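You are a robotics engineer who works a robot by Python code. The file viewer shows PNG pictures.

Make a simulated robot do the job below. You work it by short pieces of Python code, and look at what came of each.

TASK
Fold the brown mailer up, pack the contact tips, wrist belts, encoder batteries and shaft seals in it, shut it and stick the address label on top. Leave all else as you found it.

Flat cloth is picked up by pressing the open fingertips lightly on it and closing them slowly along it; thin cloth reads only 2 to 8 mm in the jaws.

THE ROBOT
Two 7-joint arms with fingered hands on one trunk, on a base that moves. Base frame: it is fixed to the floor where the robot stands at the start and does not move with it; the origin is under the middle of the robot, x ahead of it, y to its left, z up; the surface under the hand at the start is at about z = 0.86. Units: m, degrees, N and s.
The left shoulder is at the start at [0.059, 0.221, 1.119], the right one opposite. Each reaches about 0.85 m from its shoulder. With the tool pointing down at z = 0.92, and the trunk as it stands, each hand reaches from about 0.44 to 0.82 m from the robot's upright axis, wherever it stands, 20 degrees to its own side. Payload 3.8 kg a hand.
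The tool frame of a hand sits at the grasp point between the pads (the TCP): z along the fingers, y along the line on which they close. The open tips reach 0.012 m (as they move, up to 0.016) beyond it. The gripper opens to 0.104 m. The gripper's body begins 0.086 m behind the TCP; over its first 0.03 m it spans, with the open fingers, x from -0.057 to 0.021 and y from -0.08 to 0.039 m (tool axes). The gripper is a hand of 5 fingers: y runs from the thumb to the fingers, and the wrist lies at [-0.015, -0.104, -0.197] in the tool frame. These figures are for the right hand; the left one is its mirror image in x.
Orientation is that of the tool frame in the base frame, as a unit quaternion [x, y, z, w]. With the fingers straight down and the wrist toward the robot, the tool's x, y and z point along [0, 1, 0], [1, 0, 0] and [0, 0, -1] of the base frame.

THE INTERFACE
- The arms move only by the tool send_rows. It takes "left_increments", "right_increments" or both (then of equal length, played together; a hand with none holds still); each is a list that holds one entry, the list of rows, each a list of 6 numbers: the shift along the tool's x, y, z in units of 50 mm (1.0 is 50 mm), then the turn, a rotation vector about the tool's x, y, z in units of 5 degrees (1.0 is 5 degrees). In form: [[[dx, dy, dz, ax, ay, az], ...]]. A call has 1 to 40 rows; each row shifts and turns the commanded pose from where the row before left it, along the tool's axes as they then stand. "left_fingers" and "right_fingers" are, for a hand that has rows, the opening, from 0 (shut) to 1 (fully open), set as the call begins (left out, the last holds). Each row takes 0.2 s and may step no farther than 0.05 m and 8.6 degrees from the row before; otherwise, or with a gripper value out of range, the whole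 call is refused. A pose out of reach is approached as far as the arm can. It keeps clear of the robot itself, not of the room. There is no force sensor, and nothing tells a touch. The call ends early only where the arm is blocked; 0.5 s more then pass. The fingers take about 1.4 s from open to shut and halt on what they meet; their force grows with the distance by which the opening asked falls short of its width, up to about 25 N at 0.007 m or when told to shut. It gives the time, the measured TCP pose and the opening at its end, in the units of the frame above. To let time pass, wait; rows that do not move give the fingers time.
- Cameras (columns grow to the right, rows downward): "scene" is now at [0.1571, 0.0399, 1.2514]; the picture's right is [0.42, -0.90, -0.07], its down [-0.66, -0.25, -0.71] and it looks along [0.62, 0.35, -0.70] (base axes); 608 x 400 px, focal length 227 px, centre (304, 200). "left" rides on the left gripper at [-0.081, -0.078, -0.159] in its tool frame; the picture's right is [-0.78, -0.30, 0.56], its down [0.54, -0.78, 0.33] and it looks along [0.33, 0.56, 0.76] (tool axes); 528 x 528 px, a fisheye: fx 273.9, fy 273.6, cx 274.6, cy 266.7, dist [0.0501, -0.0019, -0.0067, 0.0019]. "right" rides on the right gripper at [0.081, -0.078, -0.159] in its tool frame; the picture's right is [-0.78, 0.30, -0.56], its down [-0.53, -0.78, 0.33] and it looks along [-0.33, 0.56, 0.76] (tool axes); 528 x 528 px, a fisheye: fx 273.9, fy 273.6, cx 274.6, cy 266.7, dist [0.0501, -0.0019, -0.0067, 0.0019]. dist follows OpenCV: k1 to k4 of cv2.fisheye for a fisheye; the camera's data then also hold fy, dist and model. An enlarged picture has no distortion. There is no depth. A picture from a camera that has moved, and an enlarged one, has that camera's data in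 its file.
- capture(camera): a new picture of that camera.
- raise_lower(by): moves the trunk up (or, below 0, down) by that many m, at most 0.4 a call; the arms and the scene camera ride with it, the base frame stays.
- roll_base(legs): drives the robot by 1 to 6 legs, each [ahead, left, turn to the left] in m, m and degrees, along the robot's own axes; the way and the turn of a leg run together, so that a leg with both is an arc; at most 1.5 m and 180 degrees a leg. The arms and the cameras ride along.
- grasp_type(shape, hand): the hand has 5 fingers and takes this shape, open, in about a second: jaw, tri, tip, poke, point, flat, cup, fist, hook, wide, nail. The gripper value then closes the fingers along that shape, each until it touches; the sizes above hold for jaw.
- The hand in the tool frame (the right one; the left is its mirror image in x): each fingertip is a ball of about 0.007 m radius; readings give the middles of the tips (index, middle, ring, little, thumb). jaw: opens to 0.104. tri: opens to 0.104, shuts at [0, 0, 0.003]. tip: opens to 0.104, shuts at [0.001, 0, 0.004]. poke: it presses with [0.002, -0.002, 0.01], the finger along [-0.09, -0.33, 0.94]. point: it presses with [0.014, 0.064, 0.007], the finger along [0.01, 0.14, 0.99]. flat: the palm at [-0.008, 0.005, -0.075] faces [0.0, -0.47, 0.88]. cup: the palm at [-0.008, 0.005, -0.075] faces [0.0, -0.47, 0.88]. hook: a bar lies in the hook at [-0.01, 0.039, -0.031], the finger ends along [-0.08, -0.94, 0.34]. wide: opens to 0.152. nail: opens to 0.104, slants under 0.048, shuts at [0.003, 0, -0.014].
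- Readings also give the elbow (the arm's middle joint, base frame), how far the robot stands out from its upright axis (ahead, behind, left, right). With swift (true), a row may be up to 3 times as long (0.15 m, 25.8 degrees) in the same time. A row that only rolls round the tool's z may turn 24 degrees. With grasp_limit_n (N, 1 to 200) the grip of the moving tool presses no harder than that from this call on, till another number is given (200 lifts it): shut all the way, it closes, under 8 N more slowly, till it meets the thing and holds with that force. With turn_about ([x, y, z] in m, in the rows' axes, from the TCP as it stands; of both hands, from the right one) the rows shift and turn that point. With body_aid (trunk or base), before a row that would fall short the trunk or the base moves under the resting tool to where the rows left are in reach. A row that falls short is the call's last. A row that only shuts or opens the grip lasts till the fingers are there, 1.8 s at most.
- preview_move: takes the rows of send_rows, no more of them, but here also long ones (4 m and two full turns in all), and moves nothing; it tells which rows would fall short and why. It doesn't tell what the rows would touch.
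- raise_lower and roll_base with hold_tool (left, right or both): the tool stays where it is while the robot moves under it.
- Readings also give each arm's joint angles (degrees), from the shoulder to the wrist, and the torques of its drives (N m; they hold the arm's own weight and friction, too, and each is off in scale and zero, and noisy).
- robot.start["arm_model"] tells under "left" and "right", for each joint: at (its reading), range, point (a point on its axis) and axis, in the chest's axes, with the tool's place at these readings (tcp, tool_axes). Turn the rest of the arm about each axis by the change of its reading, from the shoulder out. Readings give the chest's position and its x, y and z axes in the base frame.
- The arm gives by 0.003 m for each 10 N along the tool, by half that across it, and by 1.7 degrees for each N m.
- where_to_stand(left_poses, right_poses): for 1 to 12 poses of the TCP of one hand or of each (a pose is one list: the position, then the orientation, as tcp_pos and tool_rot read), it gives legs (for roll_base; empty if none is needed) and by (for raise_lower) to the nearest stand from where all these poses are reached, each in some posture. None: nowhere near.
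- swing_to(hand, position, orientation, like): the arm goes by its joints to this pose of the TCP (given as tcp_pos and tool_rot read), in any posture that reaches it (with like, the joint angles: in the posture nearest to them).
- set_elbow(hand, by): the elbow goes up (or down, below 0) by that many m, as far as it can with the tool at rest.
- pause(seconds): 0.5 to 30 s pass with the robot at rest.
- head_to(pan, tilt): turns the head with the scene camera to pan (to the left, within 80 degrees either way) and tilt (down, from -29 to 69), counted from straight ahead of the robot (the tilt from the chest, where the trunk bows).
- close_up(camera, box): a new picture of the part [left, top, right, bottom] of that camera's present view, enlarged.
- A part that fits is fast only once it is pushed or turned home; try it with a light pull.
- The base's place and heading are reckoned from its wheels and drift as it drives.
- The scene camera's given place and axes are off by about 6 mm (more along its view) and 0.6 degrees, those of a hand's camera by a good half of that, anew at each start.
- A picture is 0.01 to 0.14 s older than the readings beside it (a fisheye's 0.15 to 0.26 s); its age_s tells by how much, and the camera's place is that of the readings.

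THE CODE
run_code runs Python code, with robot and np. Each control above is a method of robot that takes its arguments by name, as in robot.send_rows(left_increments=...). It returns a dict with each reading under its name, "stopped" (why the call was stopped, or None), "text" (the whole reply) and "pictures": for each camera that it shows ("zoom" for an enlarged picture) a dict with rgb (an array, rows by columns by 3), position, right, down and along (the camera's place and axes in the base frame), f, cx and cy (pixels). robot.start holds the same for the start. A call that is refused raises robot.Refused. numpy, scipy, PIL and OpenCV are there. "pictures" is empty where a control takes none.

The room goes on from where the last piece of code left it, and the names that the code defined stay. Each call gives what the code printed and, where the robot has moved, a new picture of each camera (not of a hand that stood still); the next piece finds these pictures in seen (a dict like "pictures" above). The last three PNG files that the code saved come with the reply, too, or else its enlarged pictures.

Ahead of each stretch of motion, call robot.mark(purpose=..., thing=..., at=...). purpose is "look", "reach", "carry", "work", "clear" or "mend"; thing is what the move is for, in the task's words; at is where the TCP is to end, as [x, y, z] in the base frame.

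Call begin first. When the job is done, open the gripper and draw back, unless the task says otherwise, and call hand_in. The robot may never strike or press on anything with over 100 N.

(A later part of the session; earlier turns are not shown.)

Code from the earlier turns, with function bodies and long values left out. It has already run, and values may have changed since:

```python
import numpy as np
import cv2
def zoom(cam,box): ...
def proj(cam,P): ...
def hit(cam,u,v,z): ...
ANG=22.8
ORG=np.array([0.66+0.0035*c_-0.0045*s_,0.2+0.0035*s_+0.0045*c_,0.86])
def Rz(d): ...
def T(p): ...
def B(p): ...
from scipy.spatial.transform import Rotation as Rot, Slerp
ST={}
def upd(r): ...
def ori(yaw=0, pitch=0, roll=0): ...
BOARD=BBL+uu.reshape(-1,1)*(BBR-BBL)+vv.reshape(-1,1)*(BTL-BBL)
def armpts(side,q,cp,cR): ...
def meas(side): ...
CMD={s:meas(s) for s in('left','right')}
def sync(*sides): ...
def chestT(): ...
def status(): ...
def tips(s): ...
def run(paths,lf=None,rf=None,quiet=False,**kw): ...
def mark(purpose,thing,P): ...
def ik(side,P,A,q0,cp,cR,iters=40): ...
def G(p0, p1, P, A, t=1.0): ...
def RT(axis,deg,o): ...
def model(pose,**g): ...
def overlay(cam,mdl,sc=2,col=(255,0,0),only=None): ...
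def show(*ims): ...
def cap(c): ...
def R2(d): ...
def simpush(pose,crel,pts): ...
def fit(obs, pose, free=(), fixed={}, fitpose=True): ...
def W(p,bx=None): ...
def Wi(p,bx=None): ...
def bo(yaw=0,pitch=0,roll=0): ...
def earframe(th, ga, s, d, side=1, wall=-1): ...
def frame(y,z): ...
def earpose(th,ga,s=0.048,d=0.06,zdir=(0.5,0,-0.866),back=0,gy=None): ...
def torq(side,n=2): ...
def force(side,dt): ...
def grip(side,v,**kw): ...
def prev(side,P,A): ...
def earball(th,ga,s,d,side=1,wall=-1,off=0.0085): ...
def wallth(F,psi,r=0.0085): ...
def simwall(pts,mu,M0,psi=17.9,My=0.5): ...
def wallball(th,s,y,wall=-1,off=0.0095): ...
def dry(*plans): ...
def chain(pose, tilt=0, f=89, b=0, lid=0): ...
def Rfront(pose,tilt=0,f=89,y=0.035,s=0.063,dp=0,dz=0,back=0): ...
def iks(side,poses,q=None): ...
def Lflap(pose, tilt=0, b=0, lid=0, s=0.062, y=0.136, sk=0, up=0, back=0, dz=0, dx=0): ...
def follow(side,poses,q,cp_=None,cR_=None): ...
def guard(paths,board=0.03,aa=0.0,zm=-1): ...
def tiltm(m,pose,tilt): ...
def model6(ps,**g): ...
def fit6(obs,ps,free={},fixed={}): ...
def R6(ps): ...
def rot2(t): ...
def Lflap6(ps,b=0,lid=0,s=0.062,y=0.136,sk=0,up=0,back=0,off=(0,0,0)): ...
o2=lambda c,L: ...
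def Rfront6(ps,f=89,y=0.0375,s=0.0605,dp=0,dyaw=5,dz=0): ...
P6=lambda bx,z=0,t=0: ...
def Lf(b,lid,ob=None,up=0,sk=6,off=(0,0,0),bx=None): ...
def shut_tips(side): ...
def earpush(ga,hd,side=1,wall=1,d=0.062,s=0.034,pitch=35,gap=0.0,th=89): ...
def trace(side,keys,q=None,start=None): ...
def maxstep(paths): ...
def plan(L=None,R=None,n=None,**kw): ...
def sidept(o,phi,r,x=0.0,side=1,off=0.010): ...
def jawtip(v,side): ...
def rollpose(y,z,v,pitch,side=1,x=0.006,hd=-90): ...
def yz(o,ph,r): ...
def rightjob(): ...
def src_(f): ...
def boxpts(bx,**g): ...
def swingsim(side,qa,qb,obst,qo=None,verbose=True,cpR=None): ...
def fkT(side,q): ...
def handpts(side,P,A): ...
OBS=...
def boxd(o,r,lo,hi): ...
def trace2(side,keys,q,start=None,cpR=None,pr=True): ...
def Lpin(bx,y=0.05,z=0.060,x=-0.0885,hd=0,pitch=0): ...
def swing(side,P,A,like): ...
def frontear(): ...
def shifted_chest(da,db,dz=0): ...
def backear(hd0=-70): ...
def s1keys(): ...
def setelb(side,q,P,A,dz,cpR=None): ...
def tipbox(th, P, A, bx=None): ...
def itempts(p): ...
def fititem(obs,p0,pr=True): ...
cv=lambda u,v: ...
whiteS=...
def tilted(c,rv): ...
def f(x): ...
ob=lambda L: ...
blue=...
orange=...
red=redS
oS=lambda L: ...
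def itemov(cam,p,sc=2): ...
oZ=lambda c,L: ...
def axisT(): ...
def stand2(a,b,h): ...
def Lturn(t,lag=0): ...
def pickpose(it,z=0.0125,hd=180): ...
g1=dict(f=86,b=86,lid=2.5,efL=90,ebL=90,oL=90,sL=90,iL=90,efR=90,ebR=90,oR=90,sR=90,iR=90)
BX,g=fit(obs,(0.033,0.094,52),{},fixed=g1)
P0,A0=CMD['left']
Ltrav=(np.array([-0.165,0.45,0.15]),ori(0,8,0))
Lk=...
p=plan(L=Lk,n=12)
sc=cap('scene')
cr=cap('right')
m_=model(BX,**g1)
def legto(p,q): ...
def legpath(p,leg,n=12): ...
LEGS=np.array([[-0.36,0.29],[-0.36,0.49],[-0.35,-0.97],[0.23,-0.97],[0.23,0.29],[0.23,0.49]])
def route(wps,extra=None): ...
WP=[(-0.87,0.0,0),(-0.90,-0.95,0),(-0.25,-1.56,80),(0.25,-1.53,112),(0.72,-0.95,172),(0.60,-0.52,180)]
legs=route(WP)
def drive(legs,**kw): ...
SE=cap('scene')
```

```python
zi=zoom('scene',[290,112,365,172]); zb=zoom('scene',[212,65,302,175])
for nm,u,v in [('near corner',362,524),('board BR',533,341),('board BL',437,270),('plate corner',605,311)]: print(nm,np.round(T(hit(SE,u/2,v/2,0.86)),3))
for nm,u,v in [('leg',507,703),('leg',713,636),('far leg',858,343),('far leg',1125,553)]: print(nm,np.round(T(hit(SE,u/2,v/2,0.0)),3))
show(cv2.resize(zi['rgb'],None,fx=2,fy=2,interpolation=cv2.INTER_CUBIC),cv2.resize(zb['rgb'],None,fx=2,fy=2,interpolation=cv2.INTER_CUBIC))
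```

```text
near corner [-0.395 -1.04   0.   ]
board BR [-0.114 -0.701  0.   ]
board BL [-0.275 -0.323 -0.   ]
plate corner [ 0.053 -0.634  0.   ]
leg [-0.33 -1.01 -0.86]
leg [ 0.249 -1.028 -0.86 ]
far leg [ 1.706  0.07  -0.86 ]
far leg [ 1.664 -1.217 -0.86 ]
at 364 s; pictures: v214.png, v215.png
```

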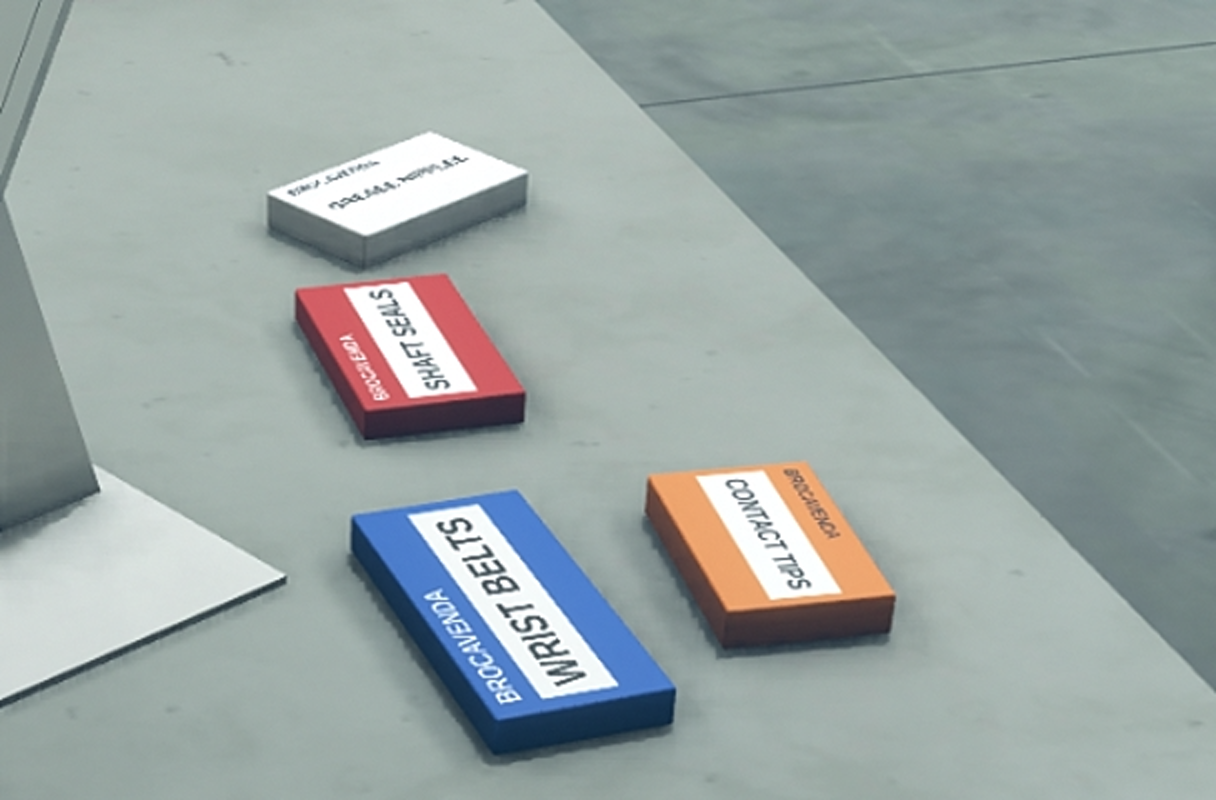

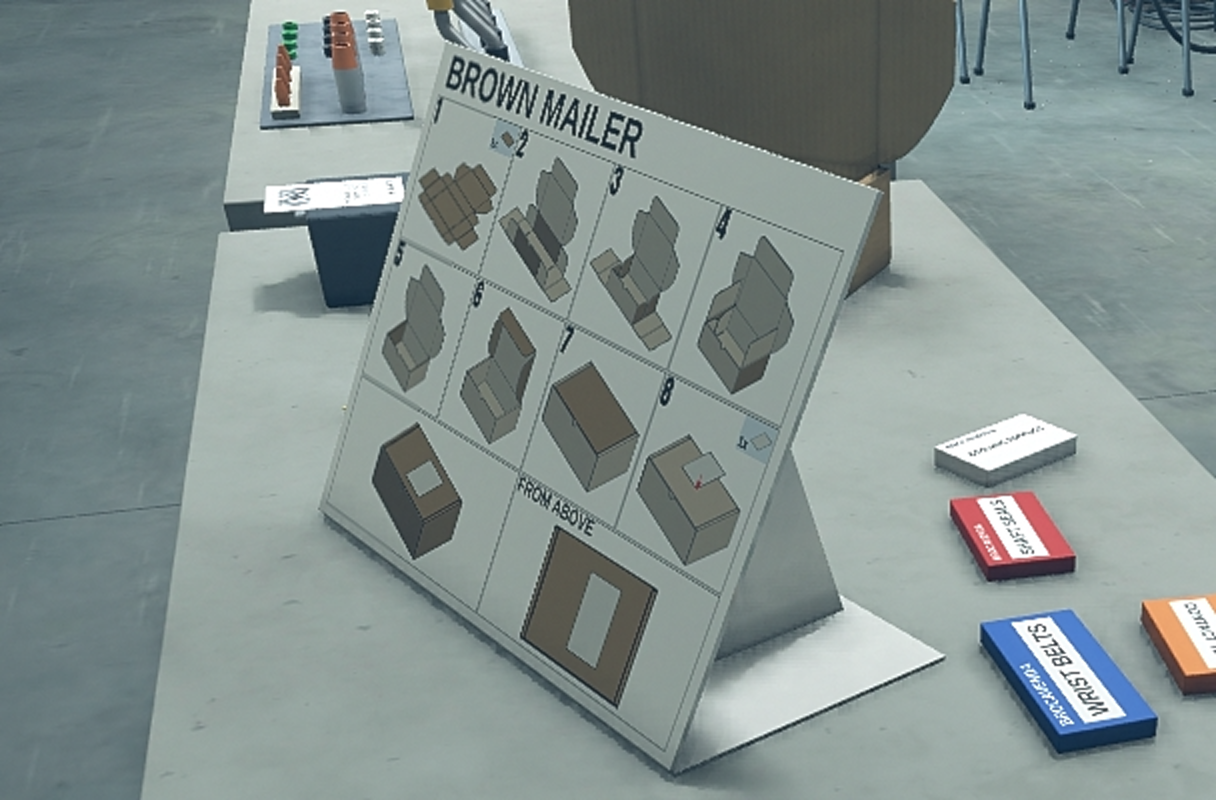

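```python
def rereg(pairs):
    global ORG,ANG
    M=np.array([p[0][:2] for p in pairs],float); Rf=np.array([p[1][:2] for p in pairs],float)
    mc,rc=M.mean(0),Rf.mean(0); a=M-mc; b=Rf-rc
    th=np.degrees(np.arctan2((a[:,0]*b[:,1]-a[:,1]*b[:,0]).sum(),(a*b).sum())); R_=Rz(th); t=np.r_[rc,0]-R_@np.r_[mc,0]
    print('rot',round(th,2),'res mm',np.round(((np.c_[M,0*M[:,0]]@R_.T+t)[:,:2]-Rf)*1000).tolist())
    # new = R_ old + t
    ANG2=ANG-th; ORG=ORG-Rz(ANG2)@t; ANG=ANG2
    for s in CMD: CMD[s]=(R_@CMD[s][0]+t,R_@CMD[s][1])
    print('axis',np.round(axisT(),3))
oS=lambda L:[(zi,k,u/2,v/2) for k,u,v in L]
Lr=[((-1,-1,1),295,289),((-1,1,1),446,274),((1,1,1),526,391),((1,-1,1),365,410),((1,-1,0),365,439),((1,1,0),524,421),((-1,-1,0),296,319)]
Lb_=[((-1,-1,1),351,515),((-1,1,1),517,490),((1,1,1),676,688),((1,-1,1),495,721),((1,-1,0),495,755),((1,1,0),673,724),((-1,-1,0),351,549)]
Lo=[((-1,-1,1),647,474),((-1,1,1),805,461),((1,1,1),895,595),((1,-1,1),726,612),((1,-1,0),723,647),((1,1,0),891,632),((-1,-1,0),645,510)]
Lw_=[((1,-1,1),267,195),((-1,-1,1),430,131),((-1,1,1),528,171),((1,1,1),365,236),((1,1,0),364,267),((1,-1,0),268,229),((-1,1,0),526,205)]
r2=fititem(oS(Lr),red); w2=fititem(oS(Lw_),whiteS)
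hT=lambda c,u,v,z=0:T(hit(c,u/2,v/2,0.86+z))
rereg([(r2,red),(w2,whiteS),(hT(SE,362,524),(-0.409,-1.038)),(hT(SE,533,341),(-0.142,-0.698)),(hT(SE,437,270),(-0.318,-0.321))])
red=fititem(oS(Lr),red); blue=fititem(oS(Lb_),blue); orange=fititem(oS(Lo),orange)
print('plate',hT(SE,605,311))
H_=cv2.getPerspectiveTransform(np.float32([[556,526],[657,587],[617,706],[521,636]]),np.float32([[0.088,0.133],[0.088,-0.133],[-0.088,-0.133],[-0.088,0.133]]))
print(np.round(cv2.perspectiveTransform(np.float32([[[591,572],[622,590],[596,668],[566,649]]]),H_),3))
```

```text
[  0.1438  -0.507  -94.0705   0.0965   0.0569   0.0112] res [0.2 0.1 0.1 0.3 0.1 0.1 0.3]
[   0.1854   -0.3823 -154.3779    0.0891    0.0525    0.0132] res [0.4 0.3 0.2 0.1 1.1 0.6 0.5]
rot 2.32 res mm [[-1.0, -2.0], [-2.0, -4.0], [2.0, -3.0], [1.0, 7.0], [1.0, 2.0]]
axis [-0.242 -1.561 79.223]
[  0.1089  -0.4862 -91.7475   0.0965   0.0569   0.0112] res [0.2 0.1 0.1 0.3 0.1 0.1 0.3]
[  0.0836  -0.667  -87.6334   0.1275   0.0568   0.012 ] res [0.2 0.1 0.2 0.3 0.3 0.2 0.1]
[  0.1763  -0.6515 -95.2014   0.0886   0.0539   0.0127] res [0.2 0.2 0.2 0.3 0.2 0.3 0.3]
plate [ 0.0235 -0.6172  0.    ]
[[[ 0.056  0.017]
  [ 0.058 -0.063]
  [-0.06  -0.063]
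  [-0.063  0.017]]]
at 364 s; pictures: none, as the robot has not moved
```

```python
for st in [(0.60,-0.47,180),(0.60,-0.45,184),(0.59,-0.49,182)]:
    cpR=stand2(*st); print(st)
    ks=[pickpose(orange,0.1),pickpose(blue),pickpose(orange),pickpose(red),(W([-0.004,0.04,0.13]),bo(90,0,0)),(W([-0.004,0.04,0.016]),bo(90,0,0))]
    Rrel=(np.array([st[0],st[1],0])+Rz(st[2]-axisT()[2])@(CMD['right'][0]-np.r_[axisT()[:2],0]),Rz(st[2]-axisT()[2])@CMD['right'][1])
    trace2('right',ks,np.array(ST['right_joint angles']),start=Rrel,cpR=cpR)
legs=route([(0.27,-1.52,115),(0.73,-0.93,174),(0.605,-0.46,183)])
```

```text
(0.6, -0.47, 180)
[-0.499 -0.578  0.1  ] [81, -9, -87, 85, 40, -98, 95] elb [ 0.29 -0.32  0.28] {'printer': 0.529, 'green': 0.536, 'yellow': 0.394, 'brd': 0.15, 'table': 0.135, '-err': -0.0}
[-0.568 -0.515  0.012] [77, -15, -92, 58, 37, -73, 80] elb [ 0.3  -0.35  0.26] {'printer': 0.612, 'green': 0.612, 'yellow': 0.486, 'brd': 0.112, 'table': 0.047, '-err': -0.0}
[-0.499 -0.578  0.012] [74, -10, -95, 80, 34, -91, 98] elb [ 0.3  -0.32  0.24] {'printer': 0.611, 'green': 0.609, 'yellow': 0.495, 'brd': 0.132, 'table': 0.047, '-err': -0.0}
[-0.411 -0.423  0.012] [78, 22, -94, 101, 35, -79, 88] elb [ 0.3  -0.16  0.26] {'printer': 0.527, 'green': 0.546, 'yellow': 0.367, 'brd': 0.172, 'table': 0.047, '-err': -0.0}
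[-0.004  0.04   0.13 ] [89, 64, -84, 59, 65, -59, 40] elb [0.41 0.   0.33] {'printer': 0.179, 'green': 0.255, 'yellow': 0.23, 'brd': 0.182, 'table': 0.077, '-err': -0.0}
[-0.004  0.04   0.016] [78, 59, -87, 52, 65, -45, 44] elb [ 0.4  -0.01  0.3 ] {'printer': 0.163, 'green': 0.224, 'yellow': 0.255, 'brd': 0.285, 'table': 0.051, '-err': -0.0}
(0.6, -0.45, 184)
[-0.499 -0.578  0.1  ] [82, -9, -87, 84, 40, -100, 96] elb [ 0.28 -0.32  0.28] {'printer': 0.51, 'green': 0.535, 'yellow': 0.389, 'brd': 0.15, 'table': 0.135, '-err': -0.0}
[-0.568 -0.515  0.012] [77, -14, -92, 57, 37, -74, 81] elb [ 0.29 -0.34  0.26] {'printer': 0.604, 'green': 0.603, 'yellow': 0.486, 'brd': 0.112, 'table': 0.047, '-err': -0.0}
[-0.499 -0.578  0.012] [74, -9, -94, 79, 34, -92, 99] elb [ 0.29 -0.32  0.24] {'printer': 0.604, 'green': 0.601, 'yellow': 0.489, 'brd': 0.132, 'table': 0.047, '-err': -0.0}
[-0.411 -0.423  0.012] [77, 23, -94, 101, 35, -82, 91] elb [ 0.28 -0.16  0.26] {'printer': 0.509, 'green': 0.533, 'yellow': 0.367, 'brd': 0.172, 'table': 0.047, '-err': -0.0}
[-0.004  0.04   0.13 ] [88, 73, -84, 69, 63, -61, 45] elb [0.42 0.03 0.33] {'printer': 0.179, 'green': 0.255, 'yellow': 0.23, 'brd': 0.182, 'table': 0.077, '-err': -0.0}
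[-0.004  0.04   0.016] [77, 68, -88, 62, 62, -46, 51] elb [0.4  0.02 0.3 ] {'printer': 0.163, 'green': 0.224, 'yellow': 0.255, 'brd': 0.285, 'table': 0.051, '-err': -0.0}
(0.59, -0.49, 182)
[-0.499 -0.578  0.1  ] [81, -3, -87, 94, 40, -101, 98] elb [ 0.27 -0.32  0.28] {'printer': 0.522, 'green': 0.545, 'yellow': 0.394, 'brd': 0.15, 'table': 0.135, '-err': -0.0}
[-0.568 -0.515  0.012] [77, -6, -92, 69, 36, -77, 83] elb [ 0.28 -0.34  0.26] {'printer': 0.594, 'green': 0.592, 'yellow': 0.481, 'brd': 0.112, 'table': 0.047, '-err': -0.0}
[-0.499 -0.578  0.012] [74, -3, -95, 89, 33, -93, 101] elb [ 0.28 -0.32  0.24] {'printer': 0.594, 'green': 0.59, 'yellow': 0.477, 'brd': 0.132, 'table': 0.047, '-err': -0.0}
[-0.411 -0.423  0.012] [77, 29, -95, 107, 34, -80, 90] elb [ 0.29 -0.16  0.26] {'printer': 0.519, 'green': 0.542, 'yellow': 0.367, 'brd': 0.172, 'table': 0.047, '-err': -0.0}
[-0.004  0.04   0.13 ] [89, 70, -85, 60, 67, -58, 37] elb [ 0.41 -0.01  0.33] {'printer': 0.179, 'green': 0.255, 'yellow': 0.23, 'brd': 0.182, 'table': 0.077, '-err': -0.0}
[-0.004  0.04   0.016] [77, 65, -88, 53, 68, -43, 42] elb [ 0.39 -0.02  0.3 ] {'printer': 0.163, 'green': 0.224, 'yellow': 0.255, 'brd': 0.285, 'table': 0.051, '-err': -0.0}
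[  0.27  -1.52 115.  ] leg [-0.02 -0.52 35.78] {'brd': 0.41, 'box': 0.95, 'printer': 1.13, 'leg': 0.55, 'edge': 0.49}
[  0.73  -0.93 174.  ] leg [-0.03 -0.78 59.  ] {'brd': 0.25, 'box': 0.56, 'printer': 0.91, 'leg': 0.47, 'edge': 0.39}
[  0.6   -0.46 183.  ] leg [ 0.14 -0.47  9.  ] {'brd': 0.22, 'box': 0.16, 'printer': 0.5, 'leg': 0.5, 'edge': 0.32}
at 364 s; pictures: none, as the robot has not moved
```

```python
legs=route([(0.27,-1.52,115),(0.73,-0.93,174),(0.605,-0.485,182)])
r=drive(legs)
SF=cap('scene'); cr=cap('right')
def allov(cam,its=None):
    d=dict(model(BX,**g1))
    for nme,p in (its or dict(red=red,blue=blue,orange=orange,white=whiteS)).items():
        m=itempts(p); d[nme]=np.array([m[(1,1,1)],m[(1,-1,1)],m[(-1,-1,1)],m[(-1,1,1)]])
    d['table']=np.array([[-0.409,0.351,0],[-0.409,-1.038,0],[0.28,-1.038,0],[0.28,0.351,0]])
    return overlay(cam,d)
show(allov(SF),allov(cr))
```

```text
[  0.27  -1.52 115.  ] leg [-0.02 -0.52 35.78] {'brd': 0.41, 'box': 0.95, 'printer': 1.13, 'leg': 0.55, 'edge': 0.49}
[  0.73  -0.93 174.  ] leg [-0.03 -0.78 59.  ] {'brd': 0.25, 'box': 0.56, 'printer': 0.91, 'leg': 0.47, 'edge': 0.39}
[  0.6   -0.48 182.  ] leg [ 0.14 -0.44  8.  ] {'brd': 0.22, 'box': 0.17, 'printer': 0.52, 'leg': 0.5, 'edge': 0.32}
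stopped None axis [   0.646   -0.474 -181.077]
left jaw p [ 0.1677 -0.8591  0.1509] ypr [179.5   8.   -0. ] err mm [ 5.9 -3.6  0.9] deg 0.0 gap 0.038 q [55.2, 97.9, -55.2, 121.1, 66.4, -44.6, 37.4] elb [ 0.605 -0.988  0.369]
right jaw p [ 0.2041 -0.3128  0.1602] ypr [-168.3   14.9   -0.2] err mm [ 2.8 -6.9  0.2] deg 0.3 gap 0.0638 q [84.7, 73.3, -84.6, 139.8, 39.0, -61.8, 65.8] elb [0.516 0.02  0.329]
at 374 s; pictures: scene, right, left, v216.png, v217.png
```

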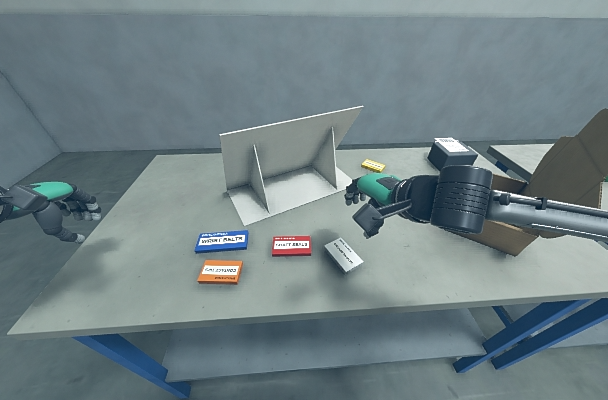

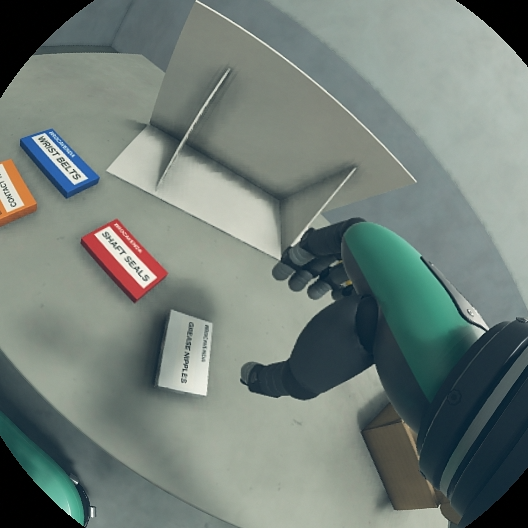

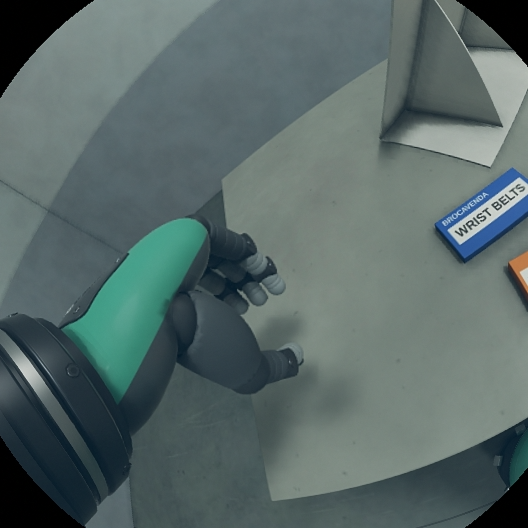

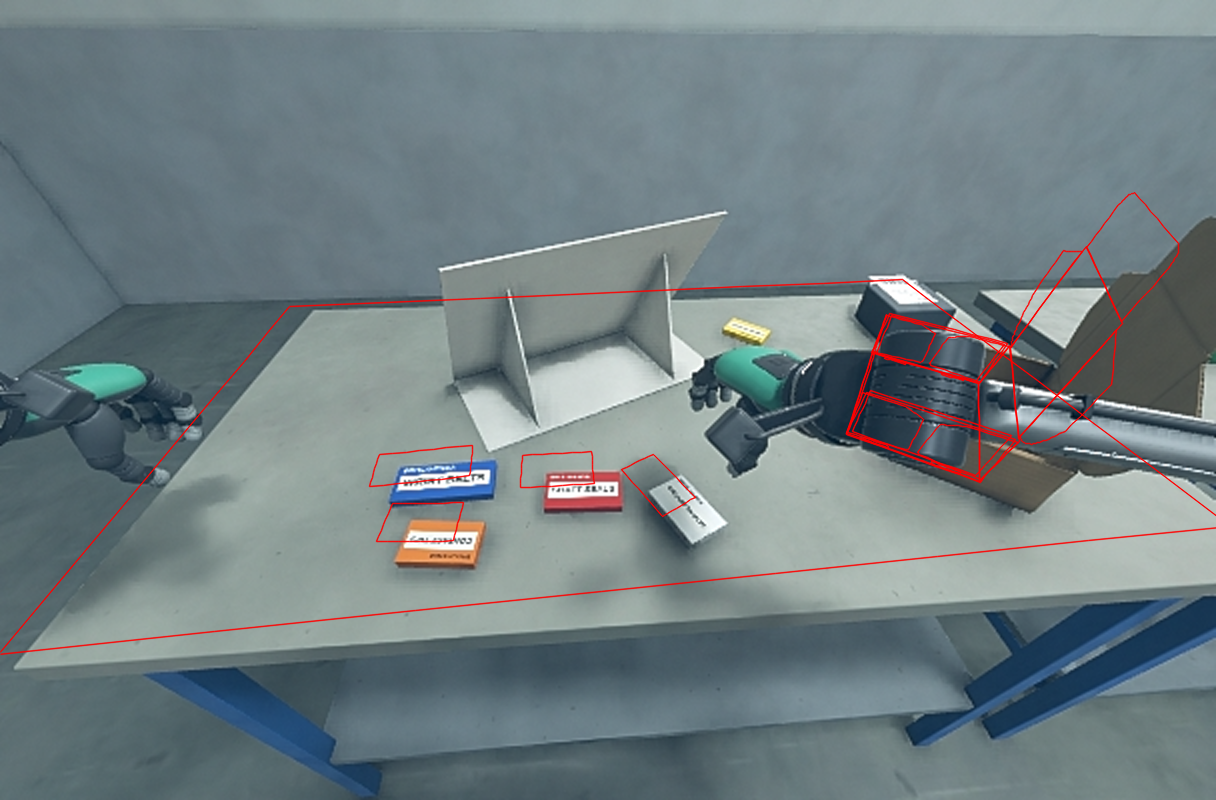

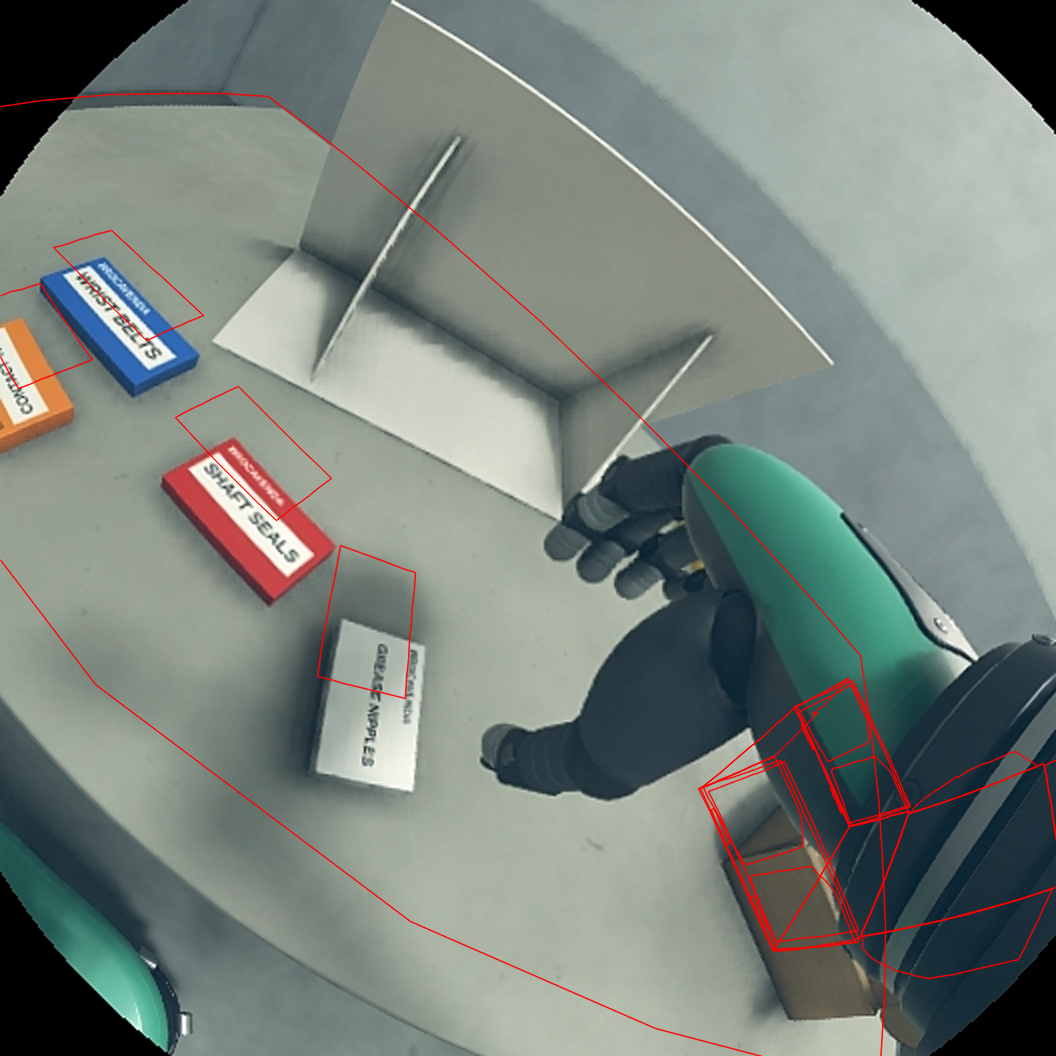

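```python
zi=zoom('scene',[185,220,375,295]); zr=zoom('right',[10,115,230,410])
show(cv2.resize(zi['rgb'],None,fx=2,fy=2,interpolation=cv2.INTER_CUBIC),cv2.resize(zr['rgb'],None,fx=2,fy=2,interpolation=cv2.INTER_CUBIC))
```

```text
at 374 s; pictures: v218.png, v219.png
```

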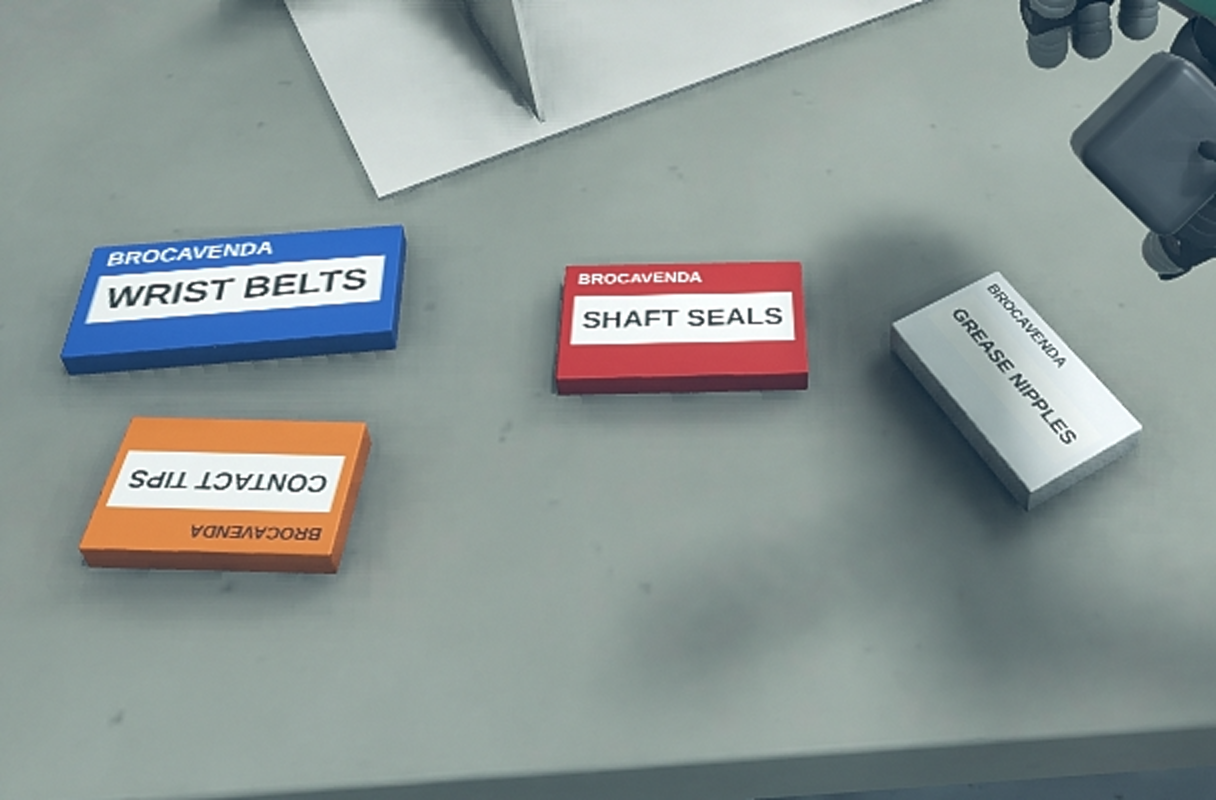

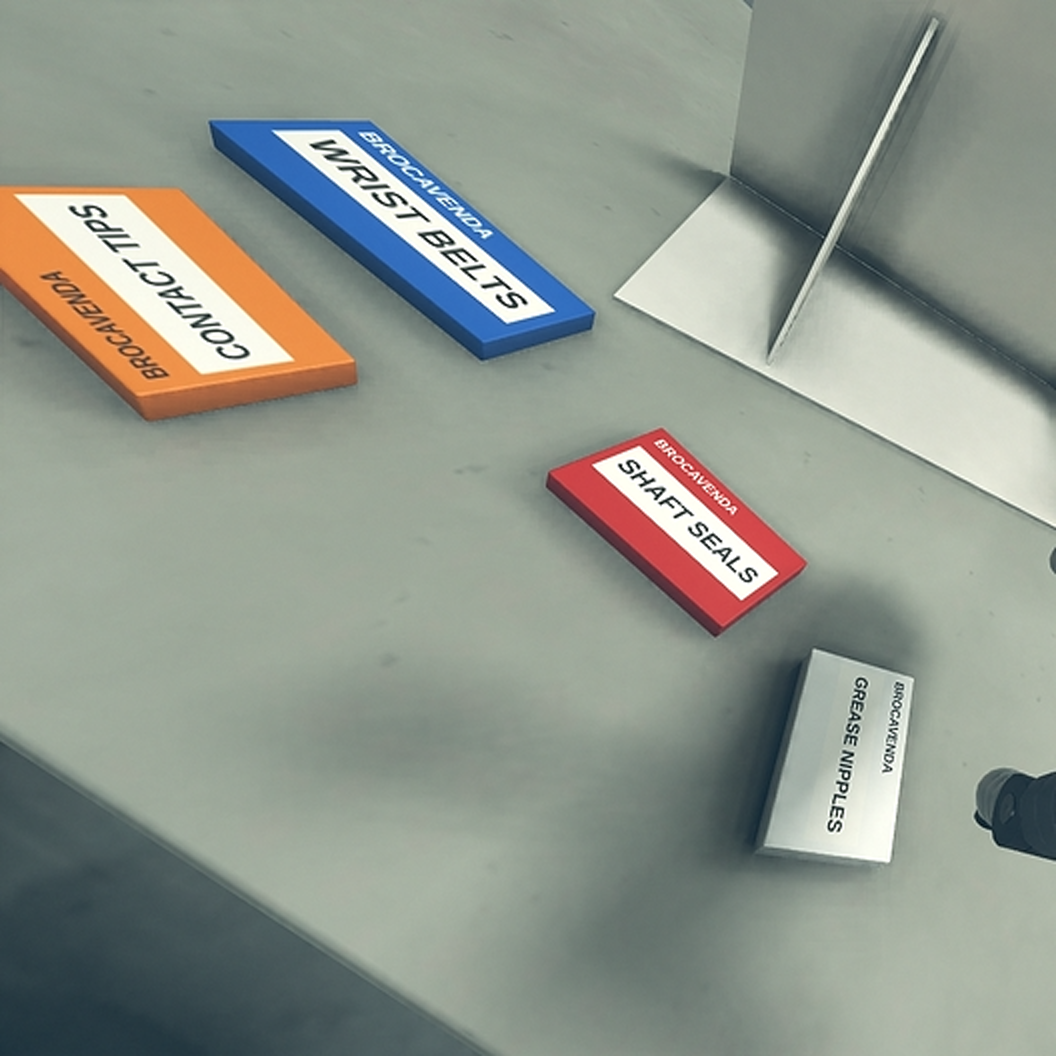

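```python
IS=dict(blue=[((1,-1,1),93,247),((-1,-1,1),404,225),((-1,1,1),394,331),((1,1,1),61,358),((1,1,0),68,375),((-1,1,0),396,348)],
 red=[((1,-1,1),565,266),((-1,-1,1),801,261),((-1,1,1),808,372),((1,1,1),557,379),((1,1,0),558,394),((-1,1,0),807,388)],
 orange=[((1,-1,1),132,417),((-1,-1,1),367,423),((-1,1,1),334,555),((1,1,1),80,549),((1,1,0),87,567),((-1,1,0),336,573)],
 white=[((1,-1,1),998,271),((1,1,1),891,324),((-1,1,1),1031,495),((-1,-1,1),1143,427),((-1,1,0),1027,510)])
IR=dict(blue=[((1,1,1),209,122),((1,-1,1),371,121),((-1,-1,1),595,311),((-1,1,1),483,342),((-1,1,0),482,360),((-1,-1,0),593,329),((1,1,0),214,148)],
 red=[((1,1,1),549,472),((1,-1,1),661,428),((-1,-1,1),807,562),((-1,1,1),721,626),((-1,1,0),717,636),((1,1,0),547,486)],
 orange=[((1,-1,1),177,188),((-1,-1,1),356,361),((-1,1,1),147,395),((-1,1,0),150,421),((-1,-1,0),357,383)])
ref=dict(blue=blue,red=red,orange=orange,white=whiteS)
ms={k:fititem(oZ(zi,v),ref[k],pr=False) for k,v in IS.items()}
cb=model(BX,**g1)
rereg([(ms[k],ref[k]) for k in ms]+[(hT(SF,16,667),(0.283,-1.038)),(hT(SF,312,310),(-0.409,-1.038)),(hT(SF,1031,512),W([0.088,-0.133,0]))])
for k in IS:
    print(k); a_=fititem(oZ(zi,IS[k]),ref[k])
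    if k in IR: ref[k]=fititem(oZ(zr,IR[k]),ref[k])
blue,red,orange=ref['blue'],ref['red'],ref['orange']
show(allov(SF),allov(cr))
```

```text
rot 1.74 res mm [[1.0, -1.0], [4.0, 0.0], [1.0, -3.0], [3.0, -2.0], [-5.0, -1.0], [1.0, 2.0], [-6.0, 5.0]]
axis [   0.614   -0.491 -179.34 ]
blue
[  0.0848  -0.6681 -88.4049   0.1294   0.0573   0.0109] res [0.5 0.2 0.4 0.5 0.1 0.5]
[  0.0854  -0.6696 -88.18     0.1285   0.0583   0.0123] res [0.2 0.3 0.4 0.2 0.3 0.6 0.1]
red
[  0.1129  -0.4861 -92.5648   0.0989   0.0569   0.0102] res [0.3 0.4 0.2 0.4 0.1 0.2]
[  0.1134  -0.4861 -92.5179   0.0996   0.0578   0.0104] res [0.1 0.3 0.2 0.6 0.4 0.3]
orange
[  0.1774  -0.6548 -95.8052   0.0895   0.0546   0.0113] res [0.2 0.1 0.7 0.5 0.3 0.7]
[  0.1794  -0.656  -95.6203   0.0894   0.0536   0.0132] res [0.1 0.1 0.7 0.7 0.2]
white
[   0.1511   -0.3578 -153.6035    0.0895    0.0549    0.011 ] res [0.1 0.2 0.5 0.4 0. ]
at 374 s; pictures: v220.png, v221.png
```

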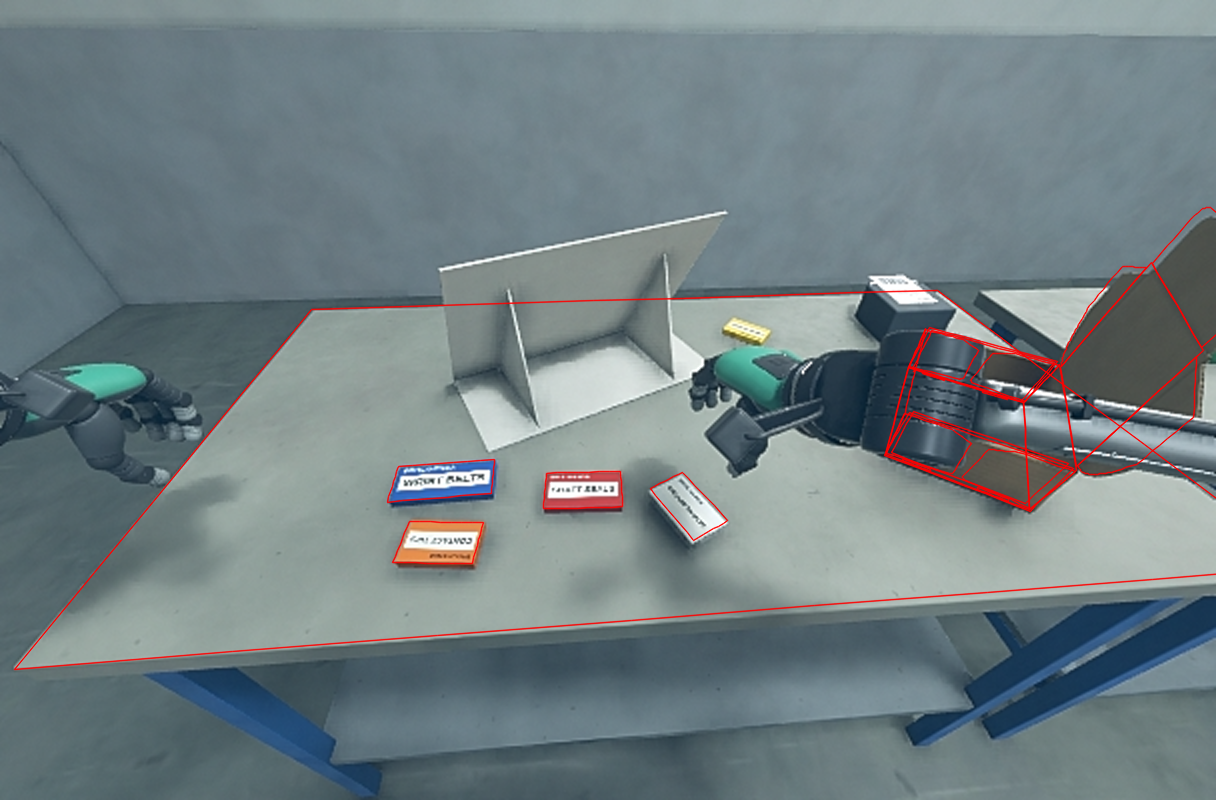

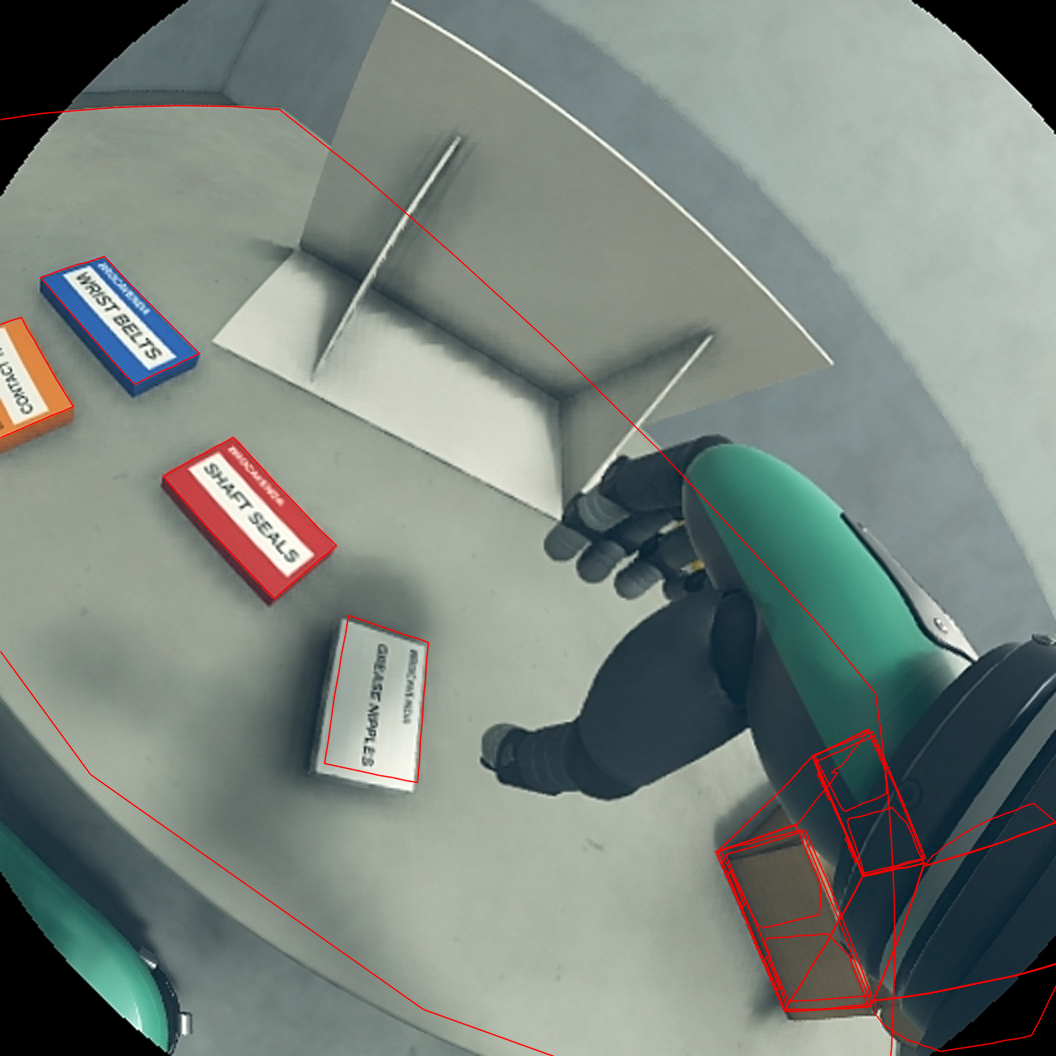

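```python
sync()
def lidpts(bx,**g):
    m_=model(bx,**g); out=[]
    for n in('lid','t','dL','dR'):
        X=m_[n]; c=X.mean(0); Y=np.vstack([X,X[:1]])
        for i in range(len(X)):
            L_=np.linalg.norm(Y[i+1]-Y[i])
            for t in np.linspace(0,1,max(2,int(L_/0.012)),endpoint=False):
                e=Y[i]*(1-t)+Y[i+1]*t
                for u in (1,0.7,0.35): out.append(c+(e-c)*u)
    return np.array(out)
def armlid(side,q,ob,cpR=None):
    cp,cR=cpR or chestT(); o,r,pts=armpts(side,q,cp,cR); r=r.copy(); r[10:20]=0.032
    return (np.linalg.norm(o[:,None]-ob[None],axis=2).min(1)-r).min()
def trace3(side,keys,q,start=None,ob=None):
    cp,cR=chestT(); last=start or CMD[side]; oth='left' if side=='right' else 'right'
    ol,rl,_=armpts(oth,np.array(ST[oth+'_joint angles']),cp,cR)
    for k in keys:
        sl=Slerp([0,1],Rot.from_matrix([last[1],k[1]])); d={}
        for t in (0.25,0.5,0.75,1):
            P=last[0]*(1-t)+k[0]*t; A=sl(t).as_matrix(); q,e,ea=ik(side,P,A,q,cp,cR)
            o,r,pts=armpts(side,q,cp,cR)
            dd={'lid':armlid(side,q,ob),'brd':(np.linalg.norm(o[:,None]-BOARD[None],axis=2).min(1)-r).min(),'aa':(np.linalg.norm(o[:,None]-ol[None],axis=2)-r[:,None]-rl[None]).min(),'table':boxd(o,r,[-0.41,-1.04,-0.05],[0.29,0.351,0]),'-err':-e}
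            for n in dd: d[n]=min(d.get(n,9),dd[n])
        print(np.round(k[0],3),np.round(q).astype(int).tolist(),'elb',np.round(pts[3],2),{n:round(float(v),3) for n,v in d.items()}); last=k
    return q
ob=lidpts(BX,**g1)
def carry(pk,y,zb,x=-0.004,hd=88):
    Ap=bo(hd,0,0)
    return [(pk[0]+[0.008,0.005,0.055],pk[1]),(np.array([0.14,-0.42,0.115]),ori(172,0,0)),(W([-0.035,-0.17,0.128]),bo(97,0,0)),(W([x-0.006,y-0.012,0.118]),Ap),(W([x,y,0.06]),Ap),(W([x,y,zb]),Ap)]
for dz in (0,-0.10,-0.16):
    print(dz); hv=pickpose(blue,0.07)
    q=np.array(ST['right_joint angles']); q=setelb('right',q,*CMD['right'],dz)
    q=trace3('right',[hv,pickpose(blue)]+carry(pickpose(blue),0.04,0.016),q,ob=ob)
```

```text
0
[ 0.085 -0.674  0.07 ] [81, -8, -88, 66, 40, -78, 77] elb [ 0.3  -0.35  0.28] {'lid': 0.135, 'brd': 0.084, 'aa': 0.05, 'table': 0.105, '-err': -0.0}
[ 0.085 -0.674  0.012] [77, -9, -91, 62, 37, -73, 79] elb [ 0.31 -0.35  0.26] {'lid': 0.339, 'brd': 0.091, 'aa': 0.059, 'table': 0.047, '-err': -0.0}
[ 0.093 -0.669  0.068] [81, -6, -88, 70, 40, -80, 78] elb [ 0.3  -0.34  0.28] {'lid': 0.33, 'brd': 0.092, 'aa': 0.049, 'table': 0.061, '-err': -0.0}
[ 0.14  -0.42   0.115] [82, 41, -83, 119, 44, -90, 84] elb [ 0.35 -0.11  0.3 ] {'lid': 0.138, 'brd': 0.107, 'aa': 0.078, 'table': 0.114, '-err': -0.0}
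[ 0.143 -0.039  0.128] [80, 91, -79, 113, 57, -66, 62] elb [0.55 0.02 0.35] {'lid': 0.068, 'brd': 0.23, 'aa': 0.319, 'table': 0.153, '-err': -0.0}
[0.002 0.103 0.118] [84, 60, -77, 50, 63, -58, 36] elb [ 0.41 -0.04  0.32] {'lid': 0.042, 'brd': 0.275, 'aa': 0.342, 'table': 0.153, '-err': -0.0}
[-0.003  0.116  0.06 ] [79, 54, -77, 39, 65, -50, 33] elb [ 0.39 -0.06  0.3 ] {'lid': 0.036, 'brd': 0.278, 'aa': 0.342, 'table': 0.095, '-err': -0.0}
[-0.003  0.116  0.016] [75, 50, -77, 32, 67, -45, 31] elb [ 0.38 -0.07  0.28] {'lid': 0.028, 'brd': 0.287, 'aa': 0.342, 'table': 0.051, '-err': -0.0}
-0.1
[ 0.085 -0.674  0.07 ] [62, -13, -63, 66, 13, -86, 61] elb [ 0.34 -0.37  0.21] {'lid': 0.162, 'brd': 0.084, 'aa': 0.05, 'table': 0.105, '-err': -0.0}
[ 0.085 -0.674  0.012] [58, -13, -66, 62, 10, -80, 63] elb [ 0.35 -0.37  0.19] {'lid': 0.362, 'brd': 0.091, 'aa': 0.059, 'table': 0.047, '-err': -0.0}
[ 0.093 -0.669  0.068] [61, -12, -63, 70, 13, -88, 62] elb [ 0.34 -0.36  0.2 ] {'lid': 0.354, 'brd': 0.092, 'aa': 0.049, 'table': 0.061, '-err': -0.0}
[ 0.14  -0.42   0.115] [48, 28, -48, 119, 21, -105, 61] elb [ 0.38 -0.16  0.17] {'lid': 0.183, 'brd': 0.107, 'aa': 0.078, 'table': 0.11, '-err': -0.0}
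[ 0.143 -0.039  0.128] [-1, 81, 7, 113, 52, -73, 56] elb [0.55 0.01 0.3 ] {'lid': 0.068, 'brd': 0.23, 'aa': 0.319, 'table': 0.153, '-err': -0.0}
[0.002 0.103 0.118] [62, 50, -26, 50, 34, -69, 26] elb [ 0.4  -0.06  0.26] {'lid': 0.043, 'brd': 0.275, 'aa': 0.342, 'table': 0.153, '-err': -0.0}
[-0.003  0.116  0.06 ] [62, 46, -27, 39, 33, -59, 23] elb [ 0.39 -0.08  0.25] {'lid': 0.035, 'brd': 0.278, 'aa': 0.342, 'table': 0.095, '-err': -0.0}
[-0.003  0.116  0.016] [61, 43, -27, 32, 33, -53, 22] elb [ 0.38 -0.09  0.25] {'lid': 0.029, 'brd': 0.287, 'aa': 0.342, 'table': 0.051, '-err': -0.0}
-0.16
[ 0.085 -0.674  0.07 ] [57, -16, -56, 66, 5, -87, 56] elb [ 0.35 -0.38  0.19] {'lid': 0.192, 'brd': 0.084, 'aa': 0.05, 'table': 0.098, '-err': -0.0}
[ 0.085 -0.674  0.012] [54, -15, -59, 62, 3, -80, 59] elb [ 0.36 -0.38  0.18] {'lid': 0.375, 'brd': 0.091, 'aa': 0.059, 'table': 0.047, '-err': -0.0}
[ 0.093 -0.669  0.068] [56, -14, -57, 70, 5, -88, 57] elb [ 0.36 -0.37  0.19] {'lid': 0.369, 'brd': 0.092, 'aa': 0.049, 'table': 0.061, '-err': -0.0}
[ 0.14  -0.42   0.115] [41, 22, -41, 119, 13, -107, 53] elb [ 0.4  -0.19  0.14] {'lid': 0.215, 'brd': 0.107, 'aa': 0.078, 'table': 0.095, '-err': -0.0}
[ 0.143 -0.039  0.128] [10, 56, 11, 113, 36, -89, 40] elb [ 0.54 -0.03  0.19] {'lid': 0.068, 'brd': 0.23, 'aa': 0.319, 'table': 0.131, '-err': -0.0}
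[0.002 0.103 0.118] [60, 45, -15, 50, 26, -71, 22] elb [ 0.39 -0.07  0.25] {'lid': 0.043, 'brd': 0.275, 'aa': 0.342, 'table': 0.153, '-err': -0.0}
[-0.003  0.116  0.06 ] [60, 42, -16, 39, 25, -61, 20] elb [ 0.38 -0.09  0.25] {'lid': 0.036, 'brd': 0.278, 'aa': 0.342, 'table': 0.095, '-err': -0.0}
[-0.003  0.116  0.016] [60, 40, -16, 32, 25, -54, 19] elb [ 0.38 -0.09  0.24] {'lid': 0.032, 'brd': 0.287, 'aa': 0.342, 'table': 0.051, '-err': -0.0}
at 374 s; pictures: none, as the robot has not moved
```

```python
hv=pickpose(blue,0.06)
p=plan(R=[(np.array([0.125,-0.56,0.115]),ori(185,5,0)),hv],n=10)
mark('reach','wrist belts',pickpose(blue)[0])
r=run(p,rf=0.73)
cr=cap('right'); uv=proj(cr,B([blue[0],blue[1],0.01])); za=zoom('right',[int(uv[0]-95),int(uv[1]-95),int(uv[0]+95),int(uv[1]+95)]); show(itemov(za,blue))
```

```text
rows 10 board 0.089 arm-arm 0.054 zmin 0.095 ikerr 0.0001 every row is in reach
left jaw p [ 0.1456 -0.8901  0.1525] ypr [-178.8    7.8    0.1] err mm [-1.5  0.9  1.6] deg 0.3 gap 0.038 q [55.0, 97.8, -55.4, 121.0, 66.1, -44.4, 37.5] elb [ 0.588 -1.009  0.374]
right jaw p [ 0.0854 -0.6711  0.0617] ypr [-178.1   -0.2    0.3] err mm [-0.1  2.4  1.7] deg 0.4 gap 0.0742 q [80.8, -7.9, -88.3, 66.2, 40.2, -77.7, 77.5] elb [ 0.305 -0.342  0.28 ]
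{(-1, -1, 0): [846, 493], (-1, -1, 1): [883, 484], (-1, 1, 0): [768, 777], (-1, 1, 1): [807, 779], (1, -1, 0): [309, 167], (1, -1, 1): [331, 143], (1, 1, 0): [128, 460], (1, 1, 1): [144, 446]}
at 377 s; pictures: scene, right, v222.png
```

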